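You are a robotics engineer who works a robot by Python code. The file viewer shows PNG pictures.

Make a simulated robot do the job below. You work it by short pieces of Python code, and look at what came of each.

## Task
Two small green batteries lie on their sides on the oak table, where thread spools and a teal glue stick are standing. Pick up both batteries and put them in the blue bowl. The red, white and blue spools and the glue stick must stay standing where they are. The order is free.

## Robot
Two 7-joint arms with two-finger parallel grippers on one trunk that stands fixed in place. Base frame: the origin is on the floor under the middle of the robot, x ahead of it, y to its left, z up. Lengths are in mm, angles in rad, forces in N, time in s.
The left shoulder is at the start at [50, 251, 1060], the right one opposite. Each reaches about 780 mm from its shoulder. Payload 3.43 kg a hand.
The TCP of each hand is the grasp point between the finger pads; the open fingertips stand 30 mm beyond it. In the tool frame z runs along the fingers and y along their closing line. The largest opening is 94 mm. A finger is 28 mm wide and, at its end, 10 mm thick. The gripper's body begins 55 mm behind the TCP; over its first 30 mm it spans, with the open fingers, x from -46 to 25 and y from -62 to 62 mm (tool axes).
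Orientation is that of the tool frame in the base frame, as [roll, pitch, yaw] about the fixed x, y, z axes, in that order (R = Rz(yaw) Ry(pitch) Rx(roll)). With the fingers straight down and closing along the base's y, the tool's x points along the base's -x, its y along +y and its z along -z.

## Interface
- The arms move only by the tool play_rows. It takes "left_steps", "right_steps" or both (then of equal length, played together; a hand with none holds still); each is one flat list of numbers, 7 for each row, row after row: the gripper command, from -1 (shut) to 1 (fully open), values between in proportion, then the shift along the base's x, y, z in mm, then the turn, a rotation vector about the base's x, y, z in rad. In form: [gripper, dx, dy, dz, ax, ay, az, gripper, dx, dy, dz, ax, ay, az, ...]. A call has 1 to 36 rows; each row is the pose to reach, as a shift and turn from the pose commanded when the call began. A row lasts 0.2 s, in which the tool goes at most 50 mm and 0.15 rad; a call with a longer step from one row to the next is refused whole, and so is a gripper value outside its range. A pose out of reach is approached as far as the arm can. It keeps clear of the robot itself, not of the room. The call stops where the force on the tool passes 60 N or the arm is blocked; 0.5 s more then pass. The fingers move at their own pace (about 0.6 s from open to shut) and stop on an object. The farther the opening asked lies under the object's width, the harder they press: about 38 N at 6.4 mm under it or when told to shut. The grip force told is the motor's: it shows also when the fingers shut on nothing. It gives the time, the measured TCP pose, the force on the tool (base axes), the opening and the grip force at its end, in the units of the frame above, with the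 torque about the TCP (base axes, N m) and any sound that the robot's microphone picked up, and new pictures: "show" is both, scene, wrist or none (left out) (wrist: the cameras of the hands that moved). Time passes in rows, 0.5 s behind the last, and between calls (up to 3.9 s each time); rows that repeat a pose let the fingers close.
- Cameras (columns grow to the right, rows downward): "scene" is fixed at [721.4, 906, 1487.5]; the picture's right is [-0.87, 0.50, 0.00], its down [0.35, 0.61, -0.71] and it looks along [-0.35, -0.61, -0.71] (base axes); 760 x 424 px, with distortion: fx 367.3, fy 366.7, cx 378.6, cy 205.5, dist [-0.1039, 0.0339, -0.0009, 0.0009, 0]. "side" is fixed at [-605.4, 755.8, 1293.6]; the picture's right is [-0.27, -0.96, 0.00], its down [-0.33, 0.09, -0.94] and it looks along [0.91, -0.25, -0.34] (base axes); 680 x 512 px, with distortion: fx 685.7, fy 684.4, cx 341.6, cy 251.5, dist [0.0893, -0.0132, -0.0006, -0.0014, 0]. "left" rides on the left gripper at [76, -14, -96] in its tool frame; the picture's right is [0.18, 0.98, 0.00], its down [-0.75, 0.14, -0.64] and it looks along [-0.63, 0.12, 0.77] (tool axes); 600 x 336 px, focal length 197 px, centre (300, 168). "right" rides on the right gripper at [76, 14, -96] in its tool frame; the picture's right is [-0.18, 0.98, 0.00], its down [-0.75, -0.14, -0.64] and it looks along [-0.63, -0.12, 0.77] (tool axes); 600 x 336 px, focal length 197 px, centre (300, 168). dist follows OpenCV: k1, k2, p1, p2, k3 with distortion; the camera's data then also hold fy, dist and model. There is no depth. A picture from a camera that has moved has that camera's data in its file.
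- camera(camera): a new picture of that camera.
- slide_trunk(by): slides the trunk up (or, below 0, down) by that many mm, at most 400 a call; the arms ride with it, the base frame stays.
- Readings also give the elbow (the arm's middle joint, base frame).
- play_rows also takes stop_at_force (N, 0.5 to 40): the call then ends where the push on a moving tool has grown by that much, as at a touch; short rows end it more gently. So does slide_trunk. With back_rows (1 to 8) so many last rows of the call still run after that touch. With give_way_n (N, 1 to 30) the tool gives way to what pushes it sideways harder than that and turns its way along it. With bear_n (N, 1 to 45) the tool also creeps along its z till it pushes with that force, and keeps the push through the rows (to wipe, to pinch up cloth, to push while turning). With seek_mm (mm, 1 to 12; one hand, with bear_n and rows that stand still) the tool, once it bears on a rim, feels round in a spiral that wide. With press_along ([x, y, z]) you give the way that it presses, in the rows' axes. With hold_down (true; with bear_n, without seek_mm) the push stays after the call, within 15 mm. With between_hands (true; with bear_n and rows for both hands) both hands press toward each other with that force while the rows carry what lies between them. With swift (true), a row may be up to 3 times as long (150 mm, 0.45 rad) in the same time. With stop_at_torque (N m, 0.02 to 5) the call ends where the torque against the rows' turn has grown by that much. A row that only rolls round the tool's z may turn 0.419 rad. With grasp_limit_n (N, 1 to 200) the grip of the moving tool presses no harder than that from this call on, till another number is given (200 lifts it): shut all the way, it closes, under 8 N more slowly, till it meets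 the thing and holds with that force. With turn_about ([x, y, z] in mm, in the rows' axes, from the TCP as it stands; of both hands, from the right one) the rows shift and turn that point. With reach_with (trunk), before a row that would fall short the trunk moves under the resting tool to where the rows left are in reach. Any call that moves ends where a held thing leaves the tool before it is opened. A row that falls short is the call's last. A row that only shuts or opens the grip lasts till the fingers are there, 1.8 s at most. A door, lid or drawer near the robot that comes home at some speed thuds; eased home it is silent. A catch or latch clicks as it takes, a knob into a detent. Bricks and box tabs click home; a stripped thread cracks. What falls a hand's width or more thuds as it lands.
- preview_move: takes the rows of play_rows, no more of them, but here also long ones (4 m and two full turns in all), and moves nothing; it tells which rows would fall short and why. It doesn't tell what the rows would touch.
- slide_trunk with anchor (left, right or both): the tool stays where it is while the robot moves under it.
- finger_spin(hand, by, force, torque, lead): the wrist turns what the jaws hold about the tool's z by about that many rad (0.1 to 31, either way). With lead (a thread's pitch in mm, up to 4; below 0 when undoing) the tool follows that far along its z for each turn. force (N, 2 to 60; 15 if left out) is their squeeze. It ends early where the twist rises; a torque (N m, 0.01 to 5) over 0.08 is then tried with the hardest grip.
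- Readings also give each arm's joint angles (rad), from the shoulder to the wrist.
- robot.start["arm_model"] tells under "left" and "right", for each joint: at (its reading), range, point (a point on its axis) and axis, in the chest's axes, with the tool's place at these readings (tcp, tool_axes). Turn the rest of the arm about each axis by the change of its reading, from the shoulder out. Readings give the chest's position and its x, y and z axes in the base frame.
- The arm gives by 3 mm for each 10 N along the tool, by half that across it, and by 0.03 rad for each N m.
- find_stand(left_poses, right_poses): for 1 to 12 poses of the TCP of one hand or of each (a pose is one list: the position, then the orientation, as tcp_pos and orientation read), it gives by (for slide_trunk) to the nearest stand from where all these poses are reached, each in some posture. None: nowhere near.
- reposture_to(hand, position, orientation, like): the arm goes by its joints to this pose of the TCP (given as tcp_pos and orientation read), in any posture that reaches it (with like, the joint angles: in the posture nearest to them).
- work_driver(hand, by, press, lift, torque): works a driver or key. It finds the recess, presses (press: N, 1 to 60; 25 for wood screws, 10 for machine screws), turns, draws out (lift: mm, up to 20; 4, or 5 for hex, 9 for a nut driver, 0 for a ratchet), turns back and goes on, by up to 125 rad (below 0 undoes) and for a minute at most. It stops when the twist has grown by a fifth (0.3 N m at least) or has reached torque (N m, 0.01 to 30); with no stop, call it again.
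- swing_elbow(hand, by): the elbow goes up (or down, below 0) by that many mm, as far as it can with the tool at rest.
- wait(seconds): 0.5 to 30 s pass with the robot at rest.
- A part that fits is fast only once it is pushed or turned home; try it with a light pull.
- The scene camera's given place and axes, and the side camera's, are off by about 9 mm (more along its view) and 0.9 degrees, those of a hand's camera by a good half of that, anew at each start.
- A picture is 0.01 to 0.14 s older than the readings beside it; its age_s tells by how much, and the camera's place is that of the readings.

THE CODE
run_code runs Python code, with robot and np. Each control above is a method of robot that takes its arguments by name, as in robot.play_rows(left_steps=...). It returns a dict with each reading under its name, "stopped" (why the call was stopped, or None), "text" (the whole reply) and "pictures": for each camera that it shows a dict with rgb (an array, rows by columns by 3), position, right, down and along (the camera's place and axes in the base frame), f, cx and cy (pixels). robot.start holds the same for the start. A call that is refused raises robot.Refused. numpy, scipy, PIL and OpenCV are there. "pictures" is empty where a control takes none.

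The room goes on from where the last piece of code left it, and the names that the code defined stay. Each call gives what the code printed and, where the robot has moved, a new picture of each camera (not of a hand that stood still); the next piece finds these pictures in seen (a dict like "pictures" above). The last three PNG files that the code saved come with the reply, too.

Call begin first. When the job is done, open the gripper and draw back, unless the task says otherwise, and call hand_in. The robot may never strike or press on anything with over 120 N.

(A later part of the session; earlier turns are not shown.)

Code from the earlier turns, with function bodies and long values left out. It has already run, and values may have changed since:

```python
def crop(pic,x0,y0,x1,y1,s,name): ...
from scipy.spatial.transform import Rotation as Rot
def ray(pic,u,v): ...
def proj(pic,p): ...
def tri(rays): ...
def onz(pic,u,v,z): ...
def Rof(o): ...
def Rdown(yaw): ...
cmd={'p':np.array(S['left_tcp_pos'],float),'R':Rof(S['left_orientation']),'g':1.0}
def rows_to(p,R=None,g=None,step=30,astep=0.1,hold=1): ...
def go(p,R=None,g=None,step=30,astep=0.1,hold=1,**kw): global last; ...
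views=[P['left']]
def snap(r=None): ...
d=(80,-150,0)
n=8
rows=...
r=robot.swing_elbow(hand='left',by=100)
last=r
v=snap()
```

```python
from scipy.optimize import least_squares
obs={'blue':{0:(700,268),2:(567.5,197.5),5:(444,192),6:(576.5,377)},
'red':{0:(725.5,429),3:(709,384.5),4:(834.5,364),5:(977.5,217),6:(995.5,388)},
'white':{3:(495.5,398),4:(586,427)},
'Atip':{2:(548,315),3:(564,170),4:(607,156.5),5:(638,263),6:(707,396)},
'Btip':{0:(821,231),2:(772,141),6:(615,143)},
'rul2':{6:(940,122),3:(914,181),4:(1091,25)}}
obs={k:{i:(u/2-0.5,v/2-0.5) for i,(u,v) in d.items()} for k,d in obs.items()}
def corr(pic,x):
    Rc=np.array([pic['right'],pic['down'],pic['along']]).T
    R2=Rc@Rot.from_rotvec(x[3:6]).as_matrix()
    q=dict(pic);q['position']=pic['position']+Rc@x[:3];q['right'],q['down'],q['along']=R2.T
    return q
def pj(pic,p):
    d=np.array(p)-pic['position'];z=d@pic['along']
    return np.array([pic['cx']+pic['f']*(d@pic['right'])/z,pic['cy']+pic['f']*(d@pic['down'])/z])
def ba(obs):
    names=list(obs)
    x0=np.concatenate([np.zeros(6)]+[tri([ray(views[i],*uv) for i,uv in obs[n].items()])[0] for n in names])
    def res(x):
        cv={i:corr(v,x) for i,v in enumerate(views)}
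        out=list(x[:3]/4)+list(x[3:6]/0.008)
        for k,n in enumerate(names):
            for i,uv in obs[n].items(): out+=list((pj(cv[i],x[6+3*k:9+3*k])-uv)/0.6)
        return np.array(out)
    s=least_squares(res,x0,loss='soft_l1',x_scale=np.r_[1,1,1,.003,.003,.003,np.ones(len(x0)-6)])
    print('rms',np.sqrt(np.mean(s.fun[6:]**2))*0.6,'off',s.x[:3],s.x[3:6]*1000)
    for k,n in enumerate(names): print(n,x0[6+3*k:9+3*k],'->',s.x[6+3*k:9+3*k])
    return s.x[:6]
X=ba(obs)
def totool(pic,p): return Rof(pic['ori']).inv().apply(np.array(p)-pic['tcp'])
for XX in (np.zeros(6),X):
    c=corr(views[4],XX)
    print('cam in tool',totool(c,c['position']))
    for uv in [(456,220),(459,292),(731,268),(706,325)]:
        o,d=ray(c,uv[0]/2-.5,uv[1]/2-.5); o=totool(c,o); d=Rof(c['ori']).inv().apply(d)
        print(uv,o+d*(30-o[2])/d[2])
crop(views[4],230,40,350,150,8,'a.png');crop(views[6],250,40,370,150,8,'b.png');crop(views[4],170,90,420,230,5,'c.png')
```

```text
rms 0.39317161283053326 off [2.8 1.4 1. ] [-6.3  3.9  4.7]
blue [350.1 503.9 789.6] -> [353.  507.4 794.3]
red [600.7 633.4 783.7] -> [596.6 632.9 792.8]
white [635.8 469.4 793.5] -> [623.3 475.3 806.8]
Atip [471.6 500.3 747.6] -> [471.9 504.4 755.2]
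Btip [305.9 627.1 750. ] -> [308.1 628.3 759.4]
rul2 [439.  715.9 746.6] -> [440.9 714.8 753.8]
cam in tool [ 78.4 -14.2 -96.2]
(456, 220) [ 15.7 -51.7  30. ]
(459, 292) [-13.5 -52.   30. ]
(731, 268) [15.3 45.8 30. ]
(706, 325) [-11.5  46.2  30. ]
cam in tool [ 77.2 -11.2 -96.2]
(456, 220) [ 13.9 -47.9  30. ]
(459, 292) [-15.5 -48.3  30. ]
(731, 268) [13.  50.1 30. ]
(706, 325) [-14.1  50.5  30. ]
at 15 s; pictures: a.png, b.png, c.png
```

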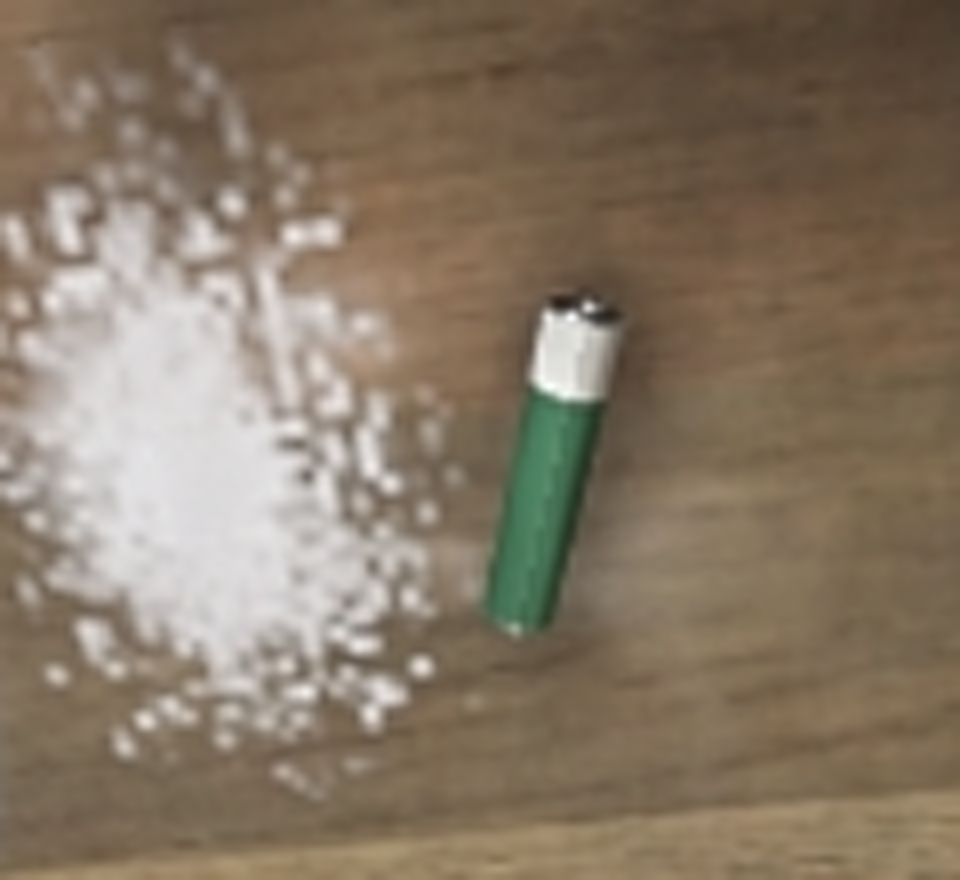

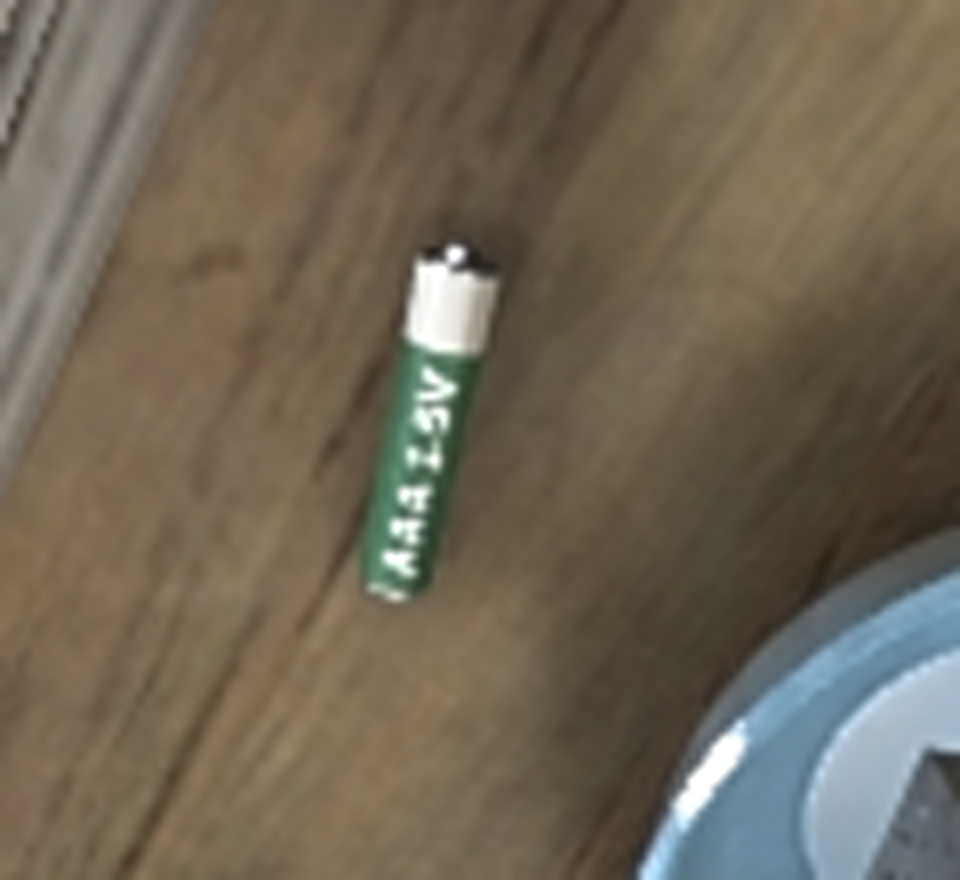

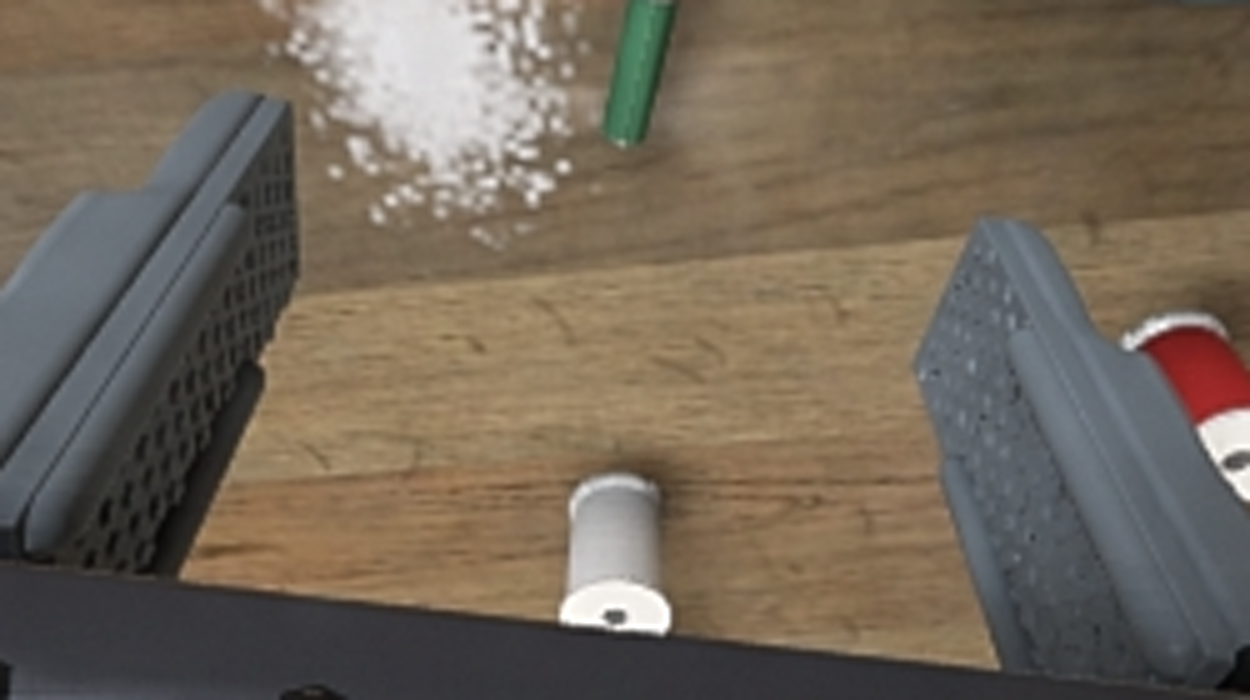

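```python
def cp(u,v,x0,y0,s): return (x0+u/s-0.5,y0+v/s-0.5)
ZB=757.3
def batt(pic,tip,end):
    a=onz(pic,*tip,ZB); b=onz(pic,*end,ZB+5)
    d=(b-a)[:2];L=np.linalg.norm(d);d/=L
    m=(a+b)[:2]/2
    print('tip',a,'end',b,'L',round(L,1),'mid',m,'yaw %.3f'%np.arctan2(d[1],d[0]))
    return m,np.arctan2(d[1],d[0])
mA,yA=batt(corr(views[4],X),cp(585,303,230,40,8),cp(517,634,230,40,8))
mB,yB=batt(corr(views[6],X),cp(458,252,250,40,8),cp(393,602,250,40,8))
rim={2:[(603,310),(612,280),(640,250),(690,233),(740,243),(765,268),(680,370),(640,362),(612,338)],
3:[(656,125),(665,75),(700,10),(935,40),(915,130),(860,197),(760,243),(700,228),(668,185)],
5:[(522,50),(535,130),(580,190),(655,216),(740,185),(800,115),(826,20)],
6:[(655,320),(670,275),(720,228),(795,209),(860,226),(888,275),(870,325),(680,373)]}
def rres(x):
    o=[]
    for i,l in rim.items():
        c=corr(views[i],X)
        for u,v in l: o.append(np.linalg.norm(onz(c,u/2-.5,v/2-.5,x[2])[:2]-x[:2])-x[3])
    return o
s=least_squares(rres,[419,603,800,60]);print('bowl',s.x,np.std(s.fun));bowl=s.x
c=corr(views[5],X);print('bowl floor',[onz(c,u/2-.5,v/2-.5,758) for u,v in [(603,60),(717,55),(660,124)]])
```

```text
tip [470.8 504.5 757.3] end [512.  490.9 762.3] L 43.4 mid [491.4 497.7] yaw -0.319
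tip [308.  627.7 757.3] end [322.8 586.1 762.3] L 44.3 mid [315.4 606.9] yaw -1.229
bowl [419.  602.4 795.7  60.3] 0.7188225716913668
bowl floor [array([395.5, 589.7, 758. ]), array([441.6, 618.9, 758. ]), array([435.5, 581. , 758. ])]
at 15 s; pictures: none, as the robot has not moved
```

```python
def gof(w): return 2*w/94-1
go([*mB,860],Rdown(yB),g=gof(22),hold=4)
go([*mB,806],step=15,hold=3,stop_at_force=6)
v=snap(); crop(v,220,60,380,200,6,'a.png')
c=corr(v,X)
print(pj(c,[*mB,ZB]))
```

```text
stop None pos [314.3, 607.9, 861.0] ori [3.141, -0.002, 1.913] F [-0.7, -1.3, -0.5] gap 22.1 gf 0.1 elbow [31.6, 549.2, 1040.0]
stop None pos [315.5, 608.6, 806.0] ori [3.141, -0.002, 1.913] F [0.8, -0.9, 0.2] gap 22.1 gf 0.0 elbow [35.6, 547.8, 1044.8]
[295.9 126.3]
at 19 s; pictures: scene, left, side, a.png
```

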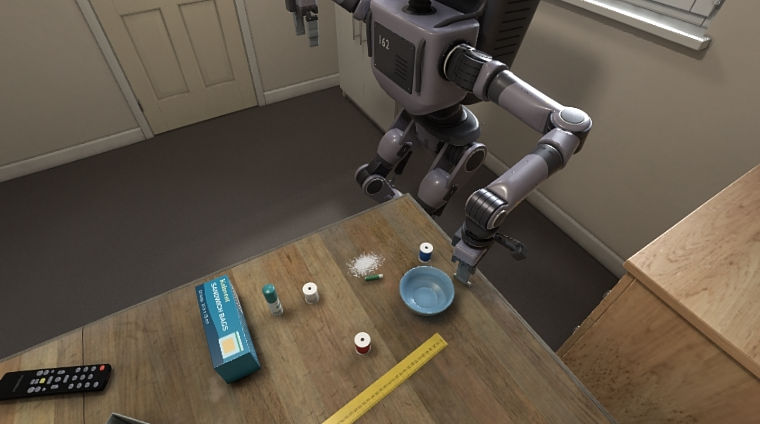

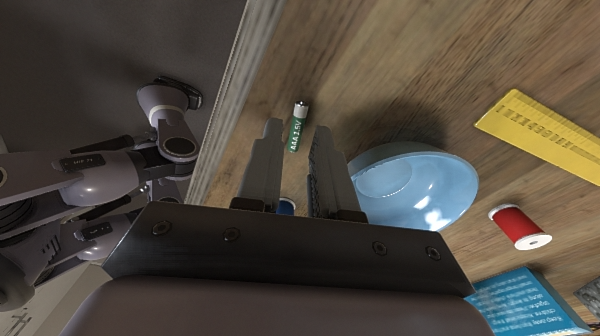

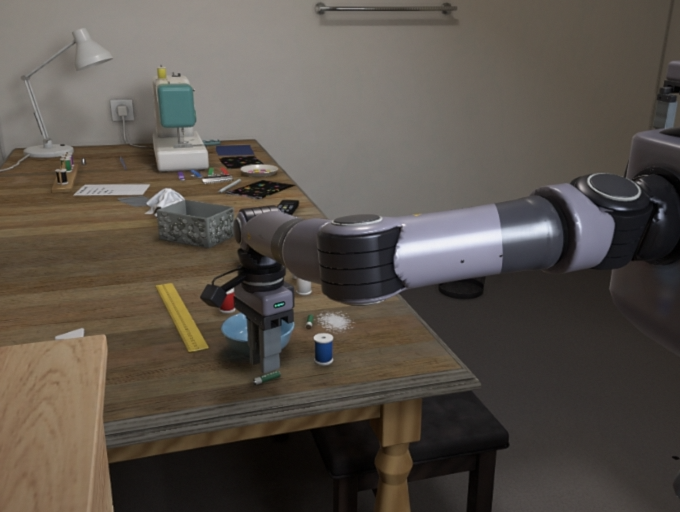

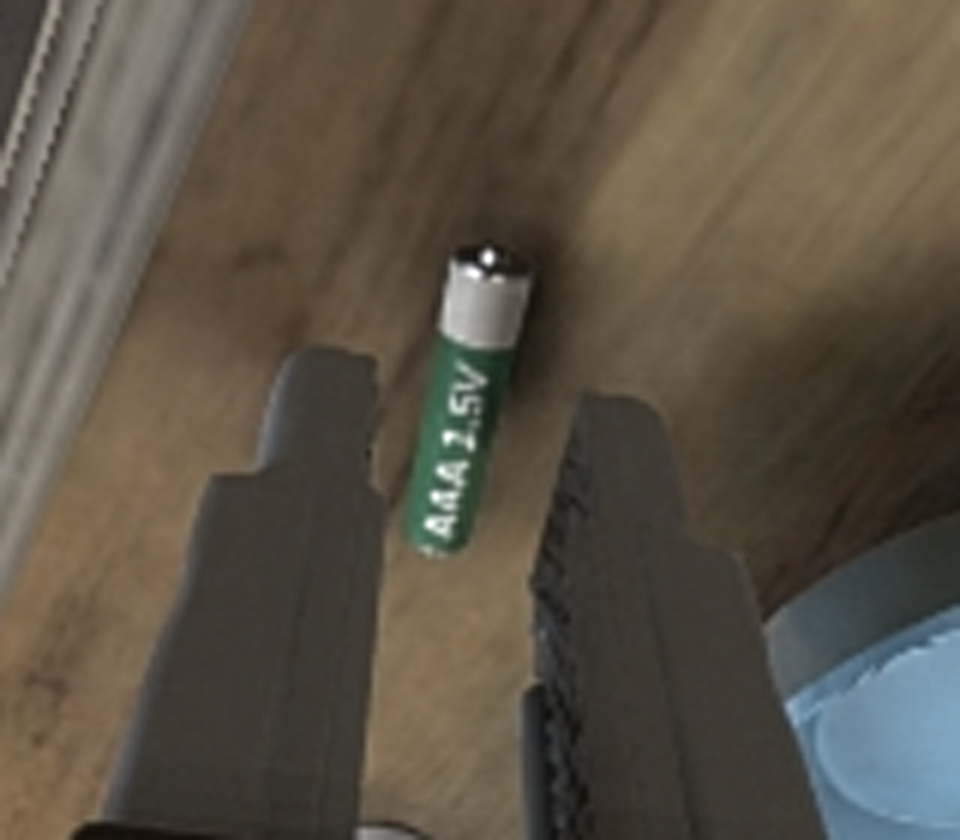

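```python
def fing(c,uv):
    o,d=ray(c,*uv); o=totool(c,o); d=Rof(c['ori']).inv().apply(d);return o+d*(30-o[2])/d[2]
f1,f2=fing(c,cp(377,355,220,60,6)),fing(c,cp(580,395,220,60,6));print(f1,f2)
m,y=batt(c,cp(489,257,220,60,6),cp(434,557,220,60,6))
t=totool(c,[*m,ZB]);print('in tool',t)
e=np.array([t[0],t[1]-(f1[1]+f2[1])/2,0]);sh=cmd['R'].apply(e);print('shift',sh)
if np.linalg.norm(sh)<4:
    xy=cmd['p'][:2]+sh[:2]
    go([*xy,790],step=8,hold=2,stop_at_force=4)
    if not last['stopped']:
        go([*xy,777],step=1.0,hold=1,stop_at_force=3)
    v=snap(); crop(v,220,60,380,200,6,'a.png')
```

```text
[ 12.3 -12.4  30. ] [11.6 11.9 30. ]
tip [308.9 626.3 757.3] end [323.5 585.5 762.3] L 43.3 mid [316.2 605.9] yaw -1.228
in tool [-2.9 -0.3 48.7]
shift [ 1.  -2.7  0. ]
stop None pos [316.9, 606.1, 790.8] ori [-3.142, -0.004, 1.914] F [-0.1, -0.3, -0.5] gap 22.1 gf 0.0 elbow [40.9, 548.6, 1048.3]
stop stopped in row 13 (left hand): the force on the tool changed by as much as was asked; the commanded pose now lies on the row's line, as far along as the tool got pos [317.1, 604.6, 780.1] ori [3.141, -0.003, 1.913] F [0.7, 0.6, 0.2] gap 22.1 gf 0.0 elbow [43.4, 551.3, 1046.8]
at 23 s; pictures: scene, left, side, a.png
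```

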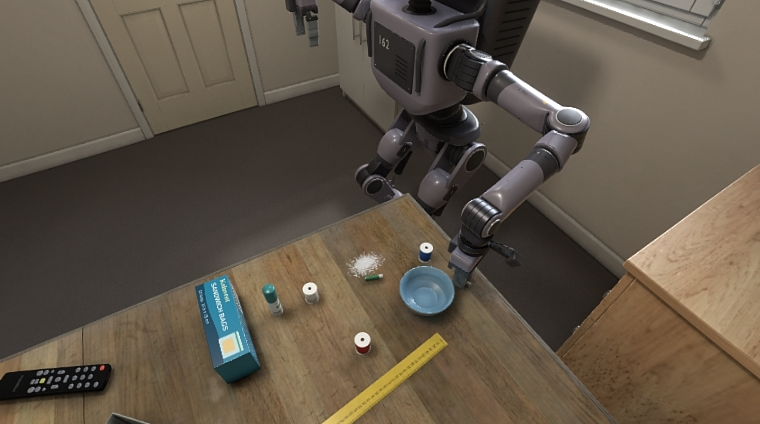

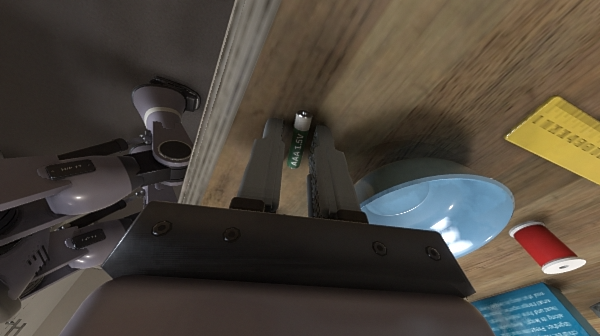

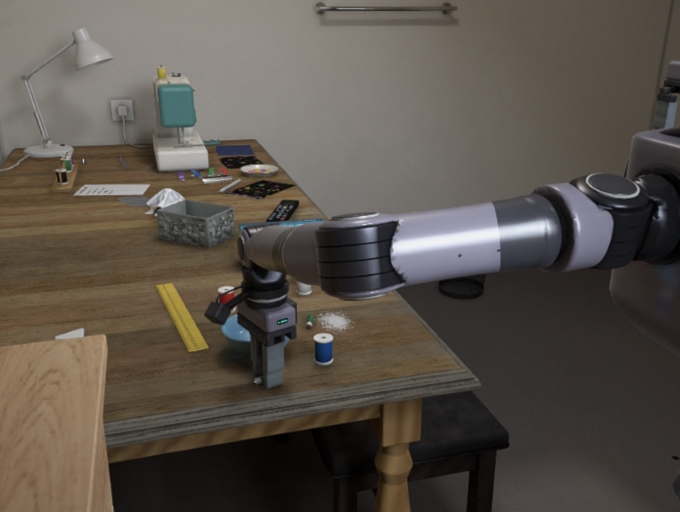

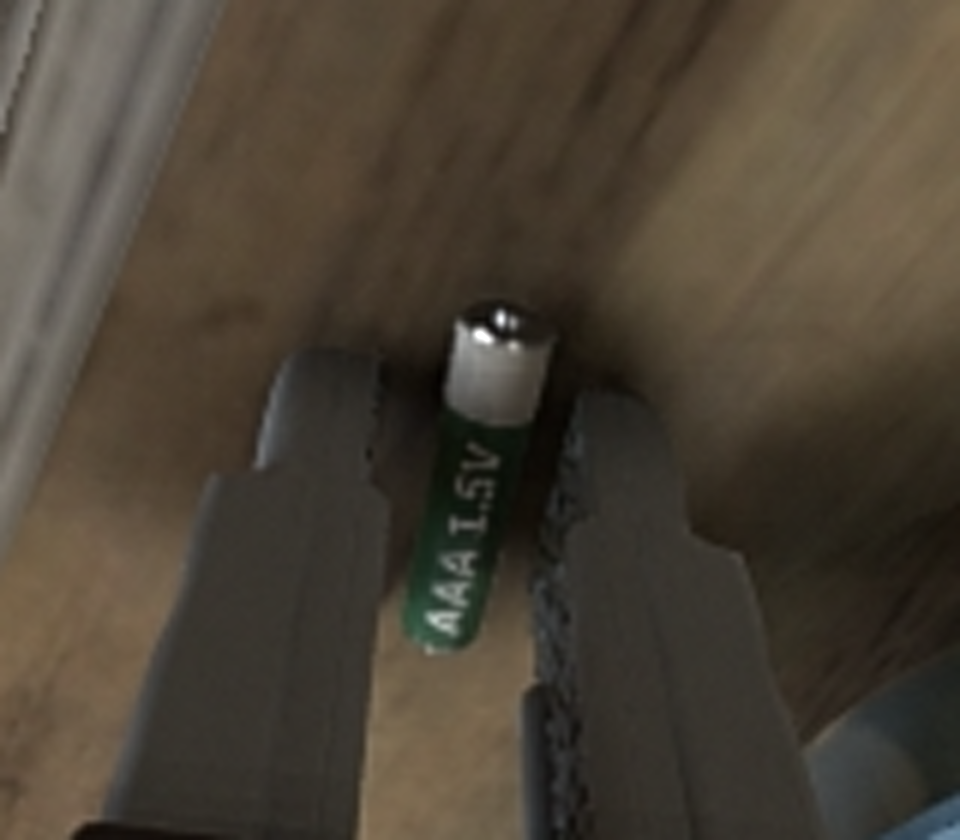

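```python
p=cmd['p'].copy();p[2]+=1.2
go(p,hold=1)
go(p,g=-1,hold=8,grasp_limit_n=15)
if 6<last['left_finger_gap']<13:
    go([p[0],p[1],800],step=6,hold=1)
    go([p[0],p[1],860],step=20,hold=2)
v=snap(); crop(v,220,60,380,200,6,'a.png')
```

```text
stop None pos [316.4, 604.6, 781.5] ori [-3.141, -0.002, 1.914] F [0.5, -0.2, 0.4] gap 22.1 gf 0.1 elbow [39.2, 548.0, 1047.5]
stop None pos [316.5, 604.6, 781.5] ori [-3.141, -0.004, 1.913] F [0.3, 0.1, 0.4] gap 8.7 gf 19.3 elbow [39.2, 548.0, 1047.5]
stop None pos [316.6, 605.3, 800.6] ori [3.141, -0.004, 1.914] F [-0.2, 0.8, -0.4] gap 8.7 gf 18.8 elbow [41.8, 549.9, 1046.5]
stop None pos [316.1, 604.5, 861.6] ori [3.139, -0.004, 1.914] F [0.1, -0.6, 0.0] gap 8.7 gf 18.9 elbow [34.0, 551.9, 1046.4]
at 29 s; pictures: scene, left, side, a.png
```

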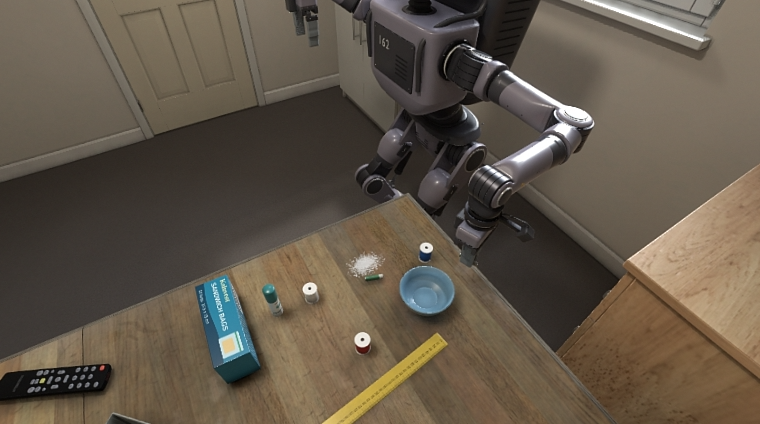

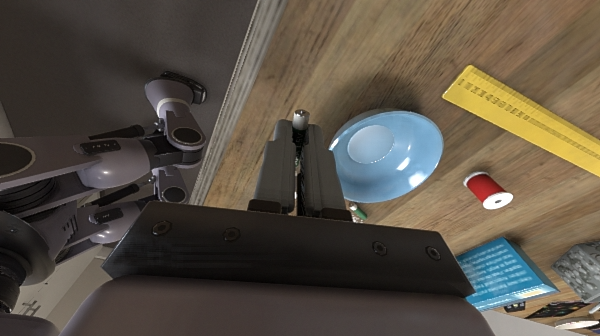

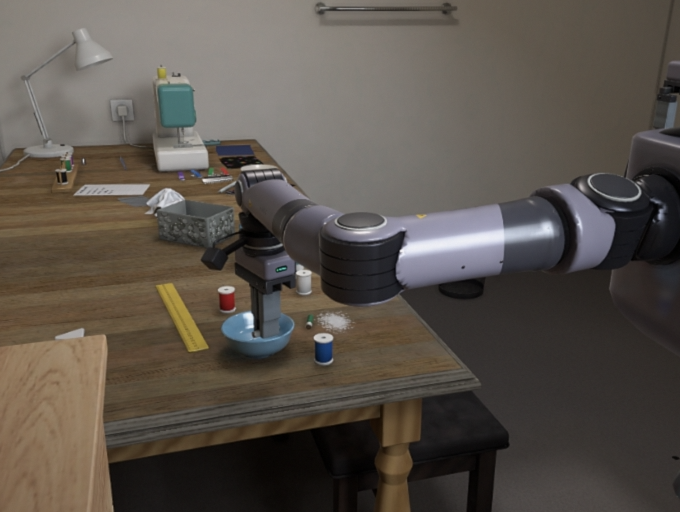

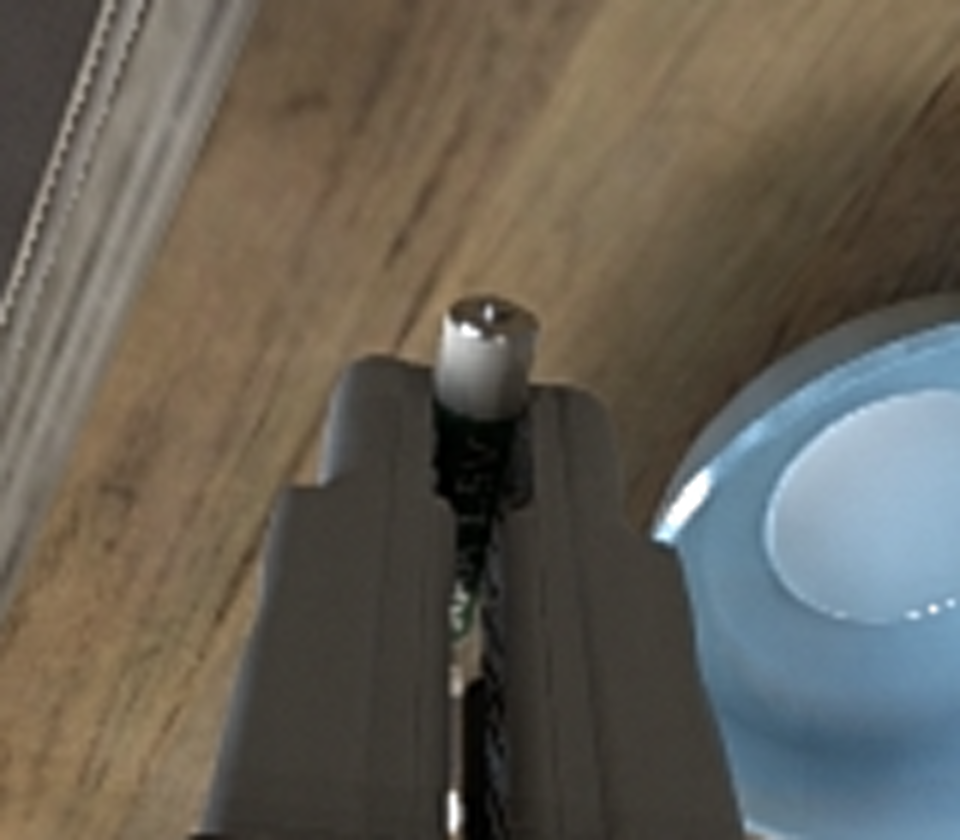

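```python
n=np.array([-np.sin(yB),np.cos(yB)])
xy=bowl[:2]-7*n
go([*xy,860],step=20,hold=2)
v=snap(); crop(v,200,40,400,220,5,'a.png')
go([*xy,800],step=10,hold=2,stop_at_force=3)
if not last['stopped']:
    go([*xy,781],step=1.0,hold=1,stop_at_force=2.5)
v=snap(); crop(v,200,40,400,220,5,'b.png')
```

```text
stop None pos [411.1, 599.1, 860.4] ori [3.141, -0.004, 1.914] F [-0.7, 0.8, 0.0] gap 8.7 gf 18.2 elbow [131.5, 539.5, 1072.9]
stop None pos [411.0, 599.3, 799.2] ori [3.141, -0.004, 1.914] F [-0.2, 0.1, -0.6] gap 8.7 gf 18.1 elbow [138.2, 534.1, 1059.7]
stop stopped in row 16 (left hand): the force on the tool changed by as much as was asked; the commanded pose now lies on the row's line, as far along as the tool got pos [410.9, 600.7, 788.6] ori [-3.141, -0.004, 1.913] F [0.4, -0.1, 0.9] gap 8.7 gf 18.8 elbow [140.3, 535.3, 1057.0]
at 37 s; pictures: scene, left, side, a.png, b.png
```

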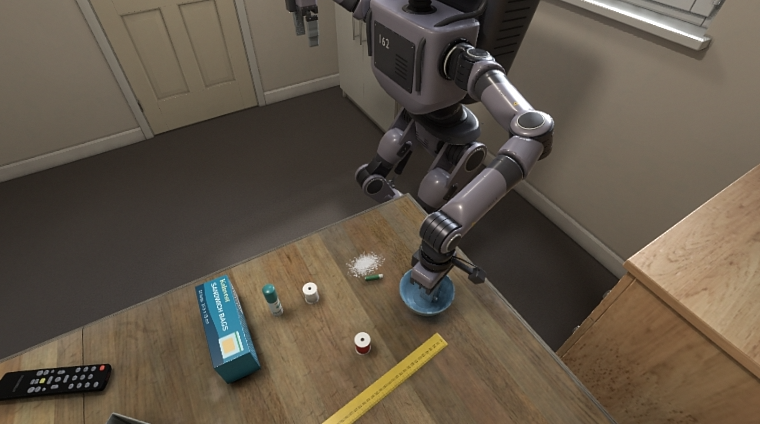

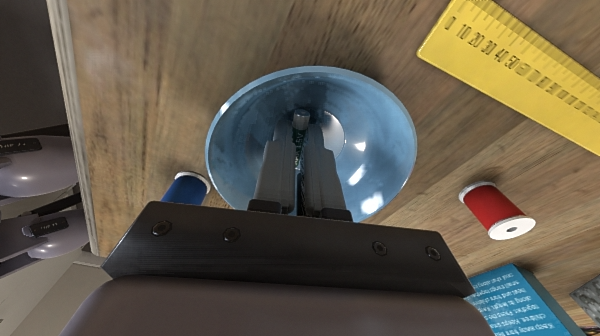

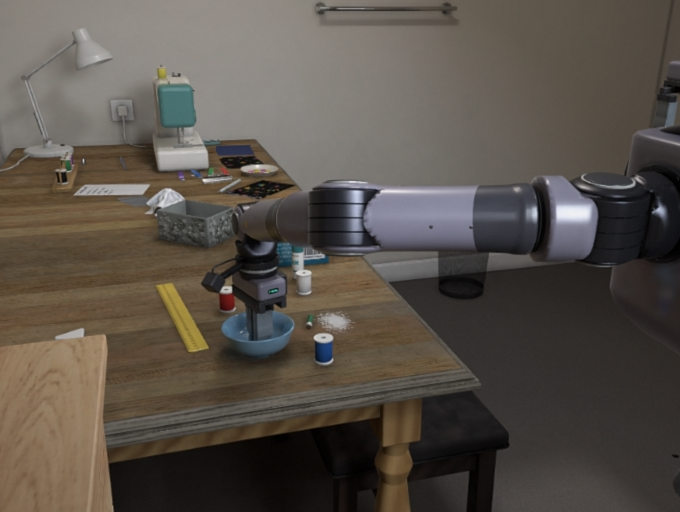

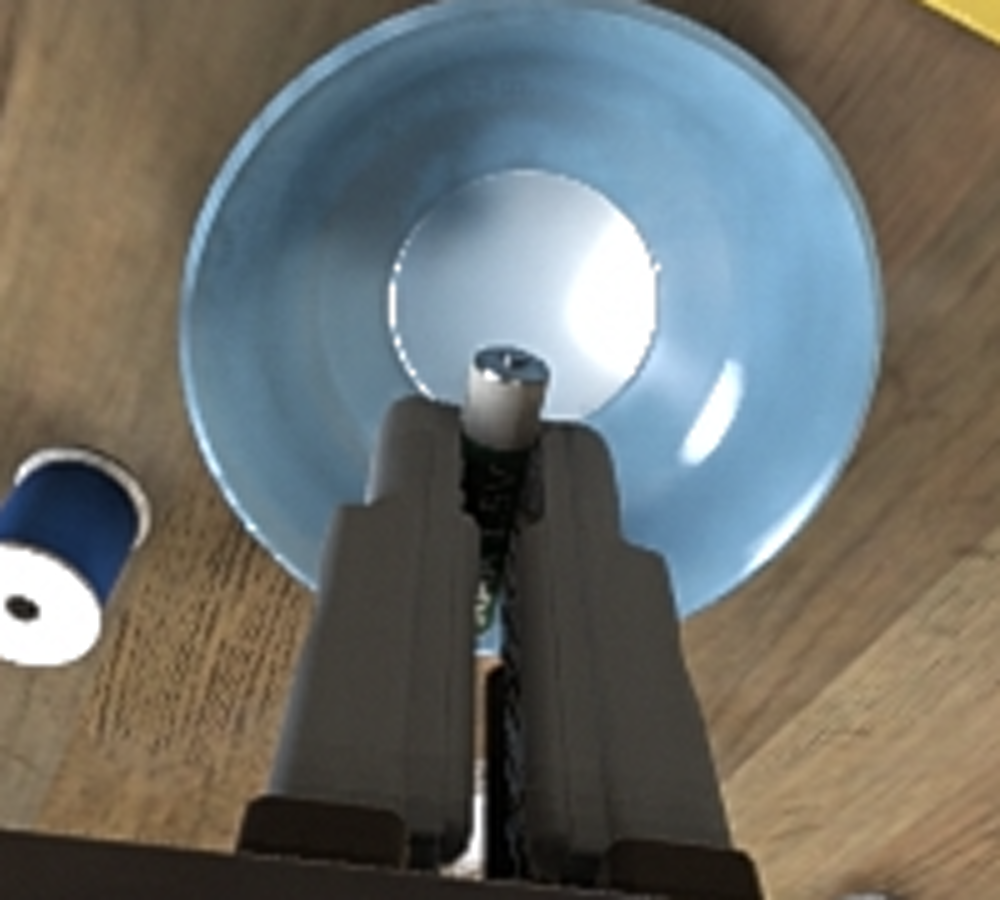

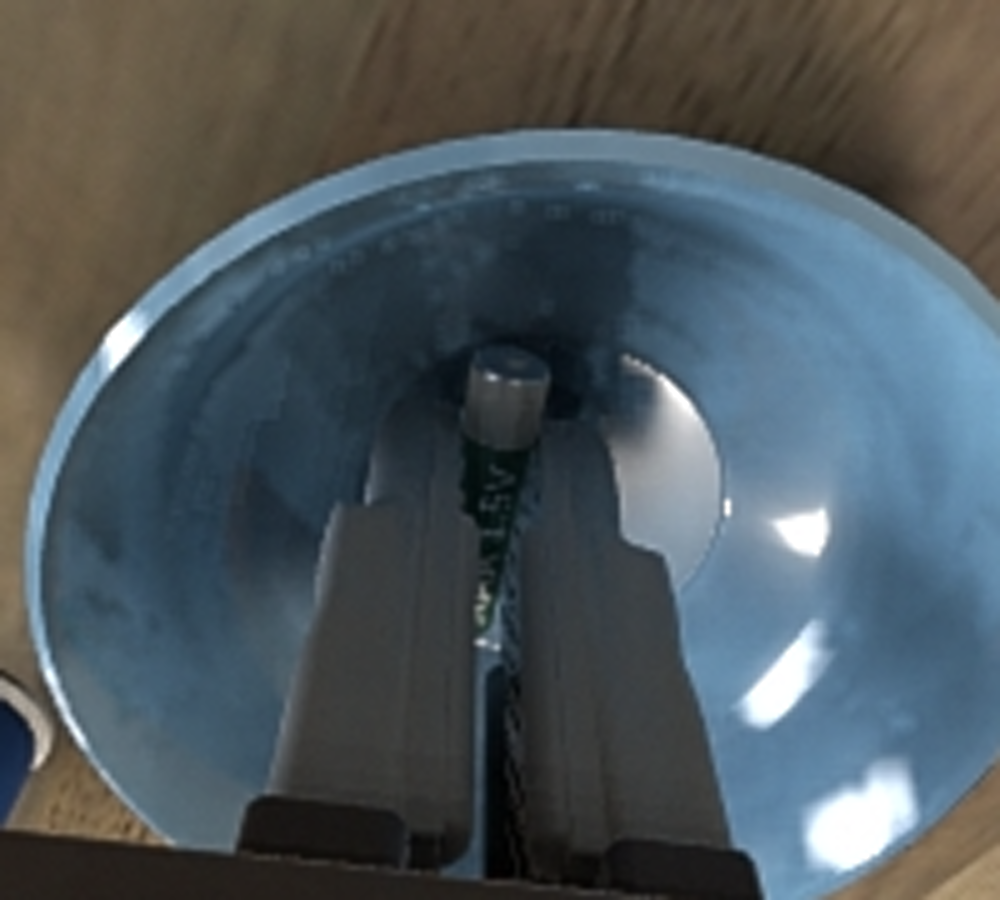

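```python
p=cmd['p'].copy();p[2]+=1.0
go(p,hold=1)
go(p,g=gof(18),hold=5)
go([p[0],p[1],805],step=6,hold=0)
go([p[0],p[1],865],step=20,hold=2)
print(last['text'].splitlines()[-3:])
v=snap(); crop(v,200,20,400,200,5,'a.png')
go([*mA,865],Rdown(yA),step=20,hold=3)
v=snap(); crop(v,220,40,380,180,6,'b.png')
```

```text
stop None pos [410.9, 600.5, 789.1] ori [3.14, -0.003, 1.914] F [0.6, -0.3, -0.6] gap 8.7 gf 18.4 elbow [140.2, 535.8, 1056.1]
stop None pos [411.3, 600.3, 789.3] ori [3.14, -0.003, 1.914] F [-0.7, -0.1, -0.1] gap 18.0 gf 0.1 elbow [141.7, 532.8, 1058.0]
stop None pos [410.4, 600.9, 804.1] ori [3.14, -0.003, 1.914] F [0.1, -0.3, 0.2] gap 18.0 gf 0.0 elbow [136.8, 533.5, 1062.3]
stop None pos [409.9, 599.8, 865.1] ori [3.14, -0.003, 1.914] F [-1.6, -0.2, 0.5] gap 18.0 gf 0.0 elbow [128.3, 540.4, 1070.4]
['chest position: [0.2, 0.1, 1059.5]', 'chest axes: [[1.0, 0.0, 0.0], [0.0, 1.0, -0.0001], [0.0, 0.0001, 1.0]]', 'stops so far: 1']
stop None pos [491.4, 498.4, 865.0] ori [-3.14, 0.005, 2.823] F [0.8, -0.6, -0.8] gap 18.0 gf 0.1 elbow [203.7, 507.1, 1078.1]
at 44 s; pictures: scene, left, side, a.png, b.png
```

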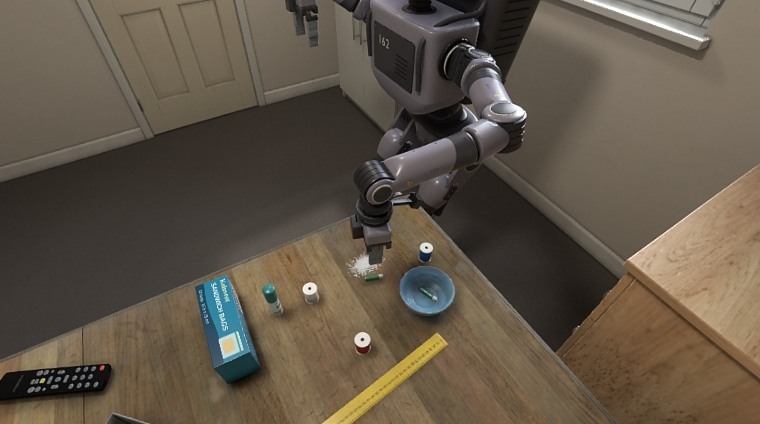

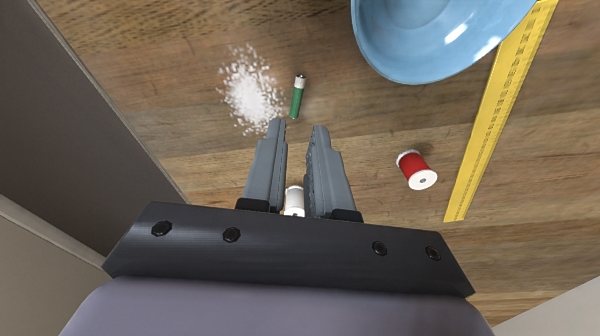

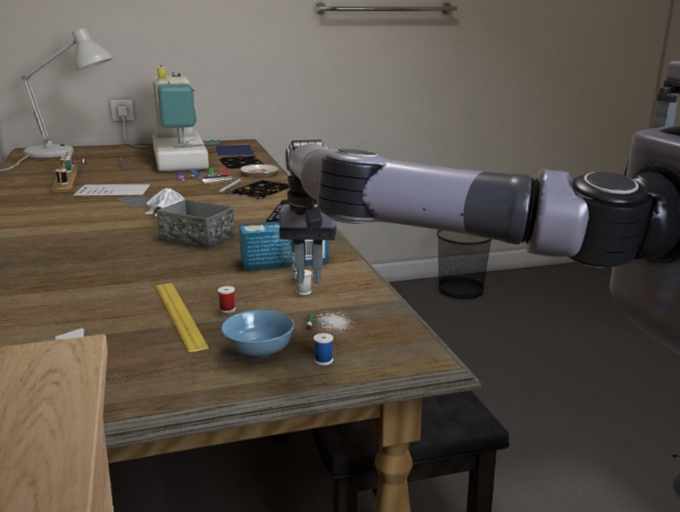

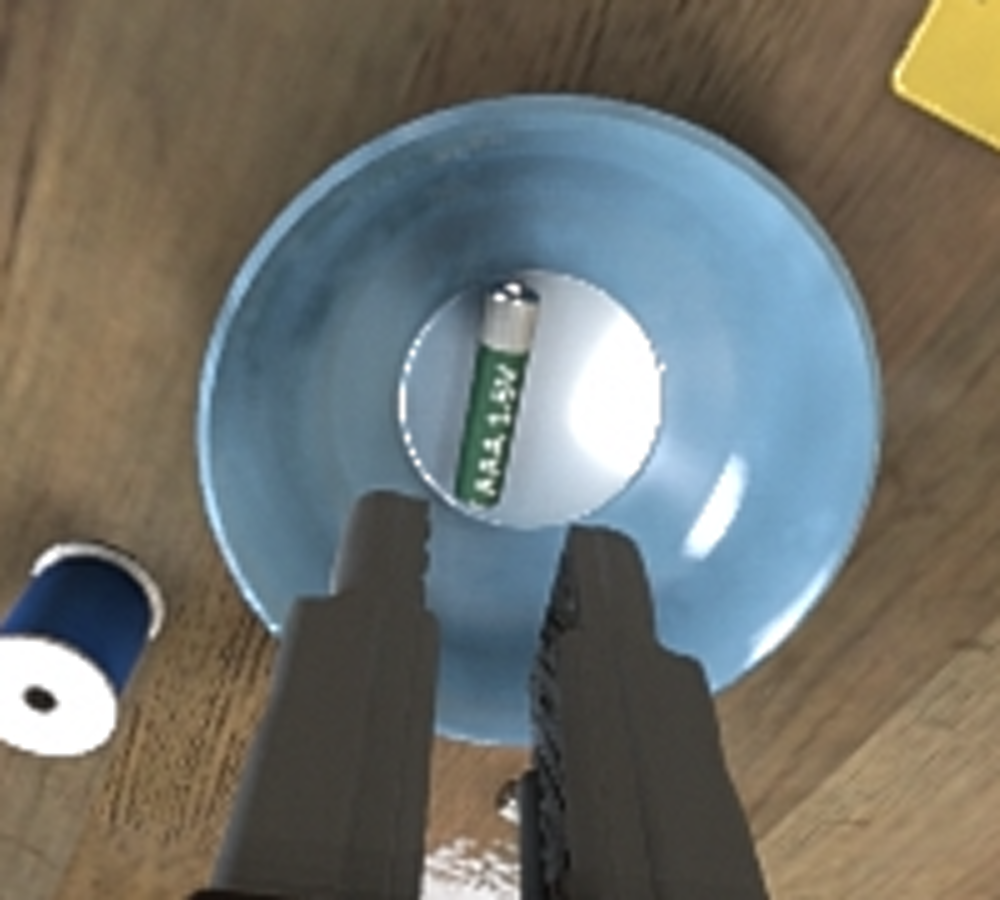

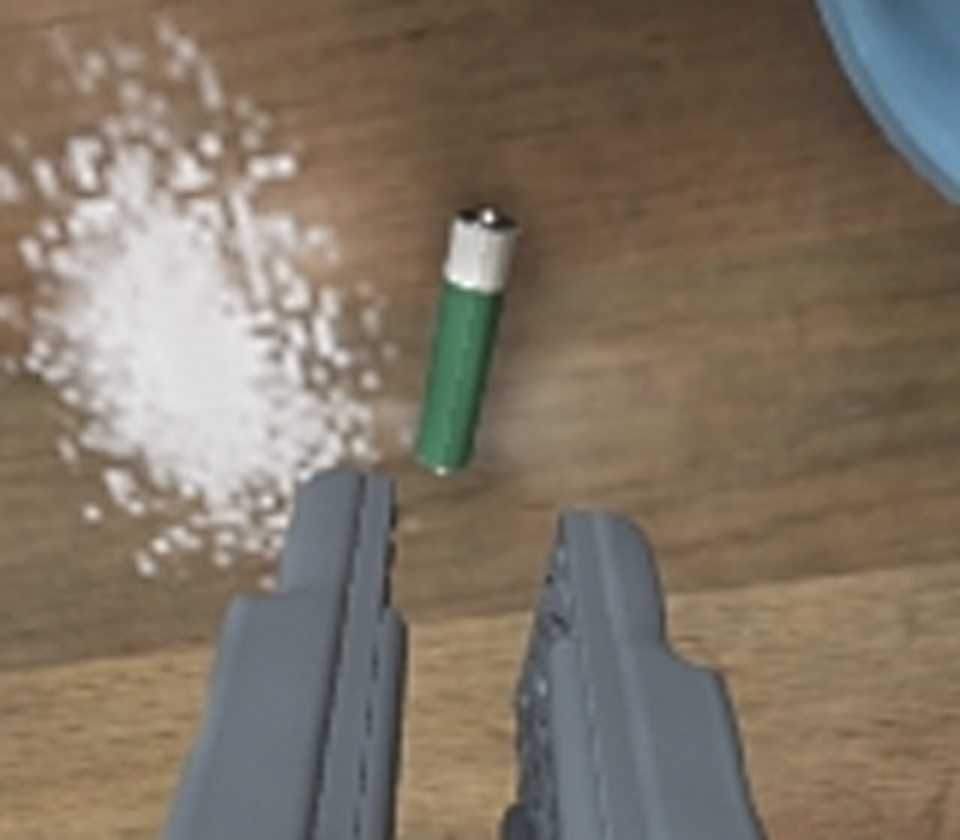

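```python
ZB=755.4
m,y=batt(corr(v,X),cp(486,217,220,40,6),cp(441,473,220,40,6))
go([*m,802],step=12,hold=3,stop_at_force=5)
v=snap(); crop(v,220,60,380,200,6,'a.png')
```

```text
tip [472.7 504.6 755.4] end [513.9 490.7 760.4] L 43.4 mid [493.3 497.7] yaw -0.325
stop None pos [493.4, 497.5, 801.4] ori [-3.14, 0.005, 2.823] F [-1.2, 0.1, -0.5] gap 18.0 gf 0.0 elbow [211.3, 498.6, 1061.2]
at 47 s; pictures: scene, left, side, a.png
```

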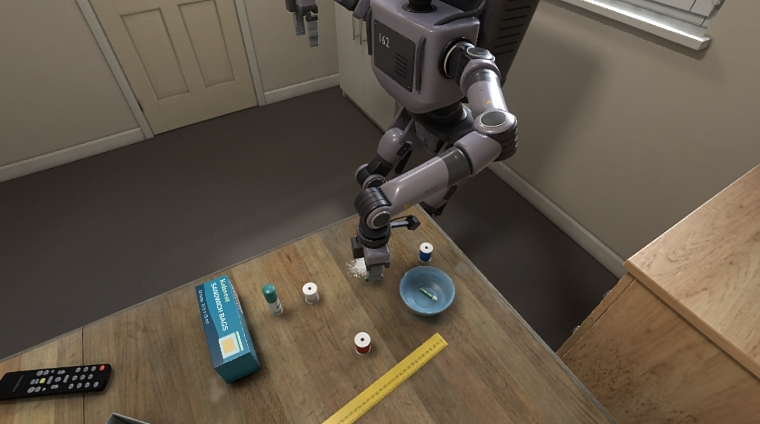

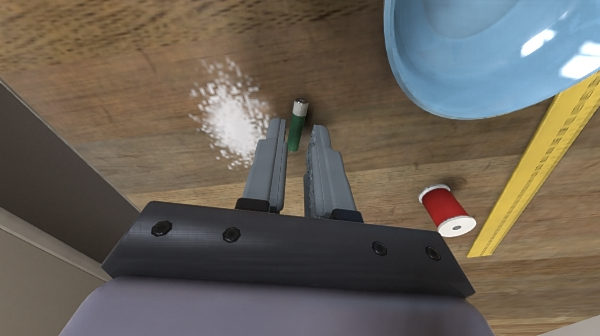

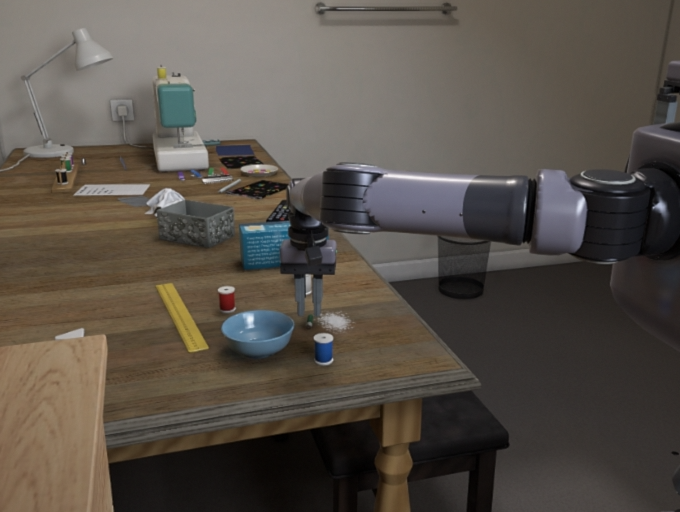

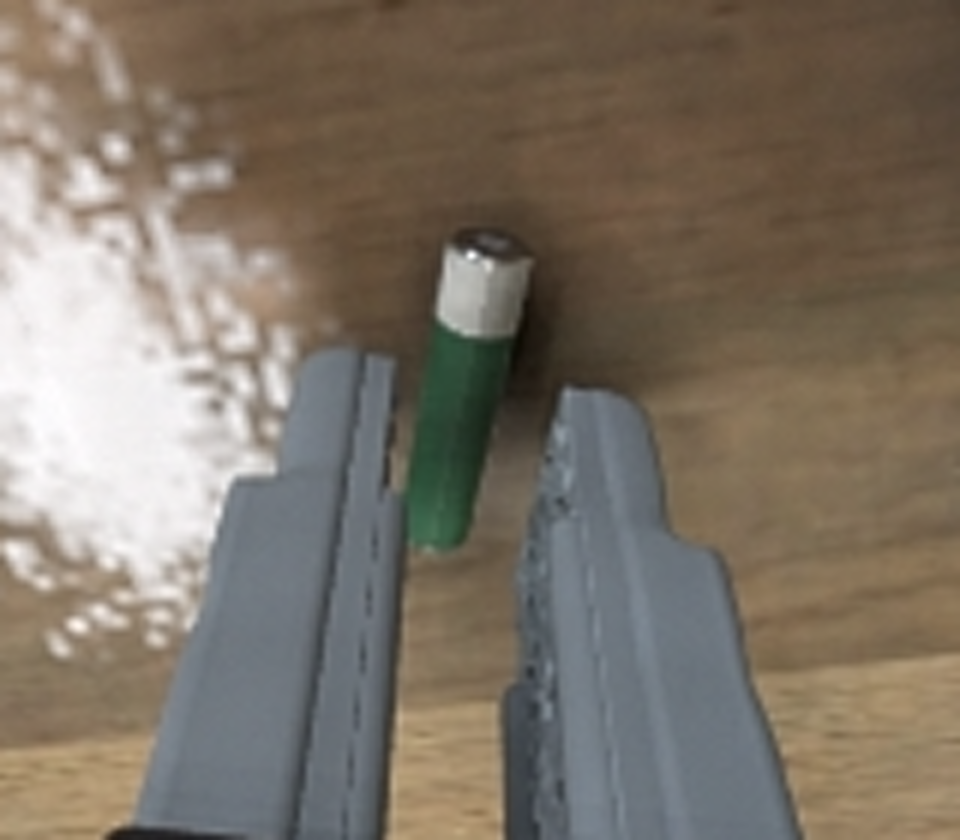

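```python
c=corr(v,X)
m,y=batt(c,cp(488,243,220,60,6),cp(434,552,220,60,6))
t=totool(c,[*m,ZB]);print('in tool',t)
sh=cmd['R'].apply([t[0],t[1]+0.2,0]);print(sh)
xy=cmd['p'][:2]+sh[:2]
go([*xy,794],step=4,hold=2,stop_at_force=3)
if not last['stopped']: go([*xy,781.8],step=1.5,hold=3,stop_at_force=3)
v=snap(); crop(v,220,60,380,200,6,'a.png')
```

```text
tip [471.5 503.9 755.4] end [512.3 490.7 760.4] L 42.9 mid [491.9 497.3] yaw -0.312
in tool [ 1.5 -0.6 46. ]
[-1.6  0.1  0. ]
stop None pos [493.3, 498.0, 794.3] ori [-3.14, 0.005, 2.823] F [-0.4, -0.2, 0.2] gap 18.0 gf 0.1 elbow [213.4, 500.8, 1058.9]
stop None pos [492.4, 498.6, 781.8] ori [-3.14, 0.005, 2.823] F [0.2, -0.4, 0.6] gap 18.0 gf 0.1 elbow [215.1, 497.8, 1052.0]
at 51 s; pictures: scene, left, side, a.png
```

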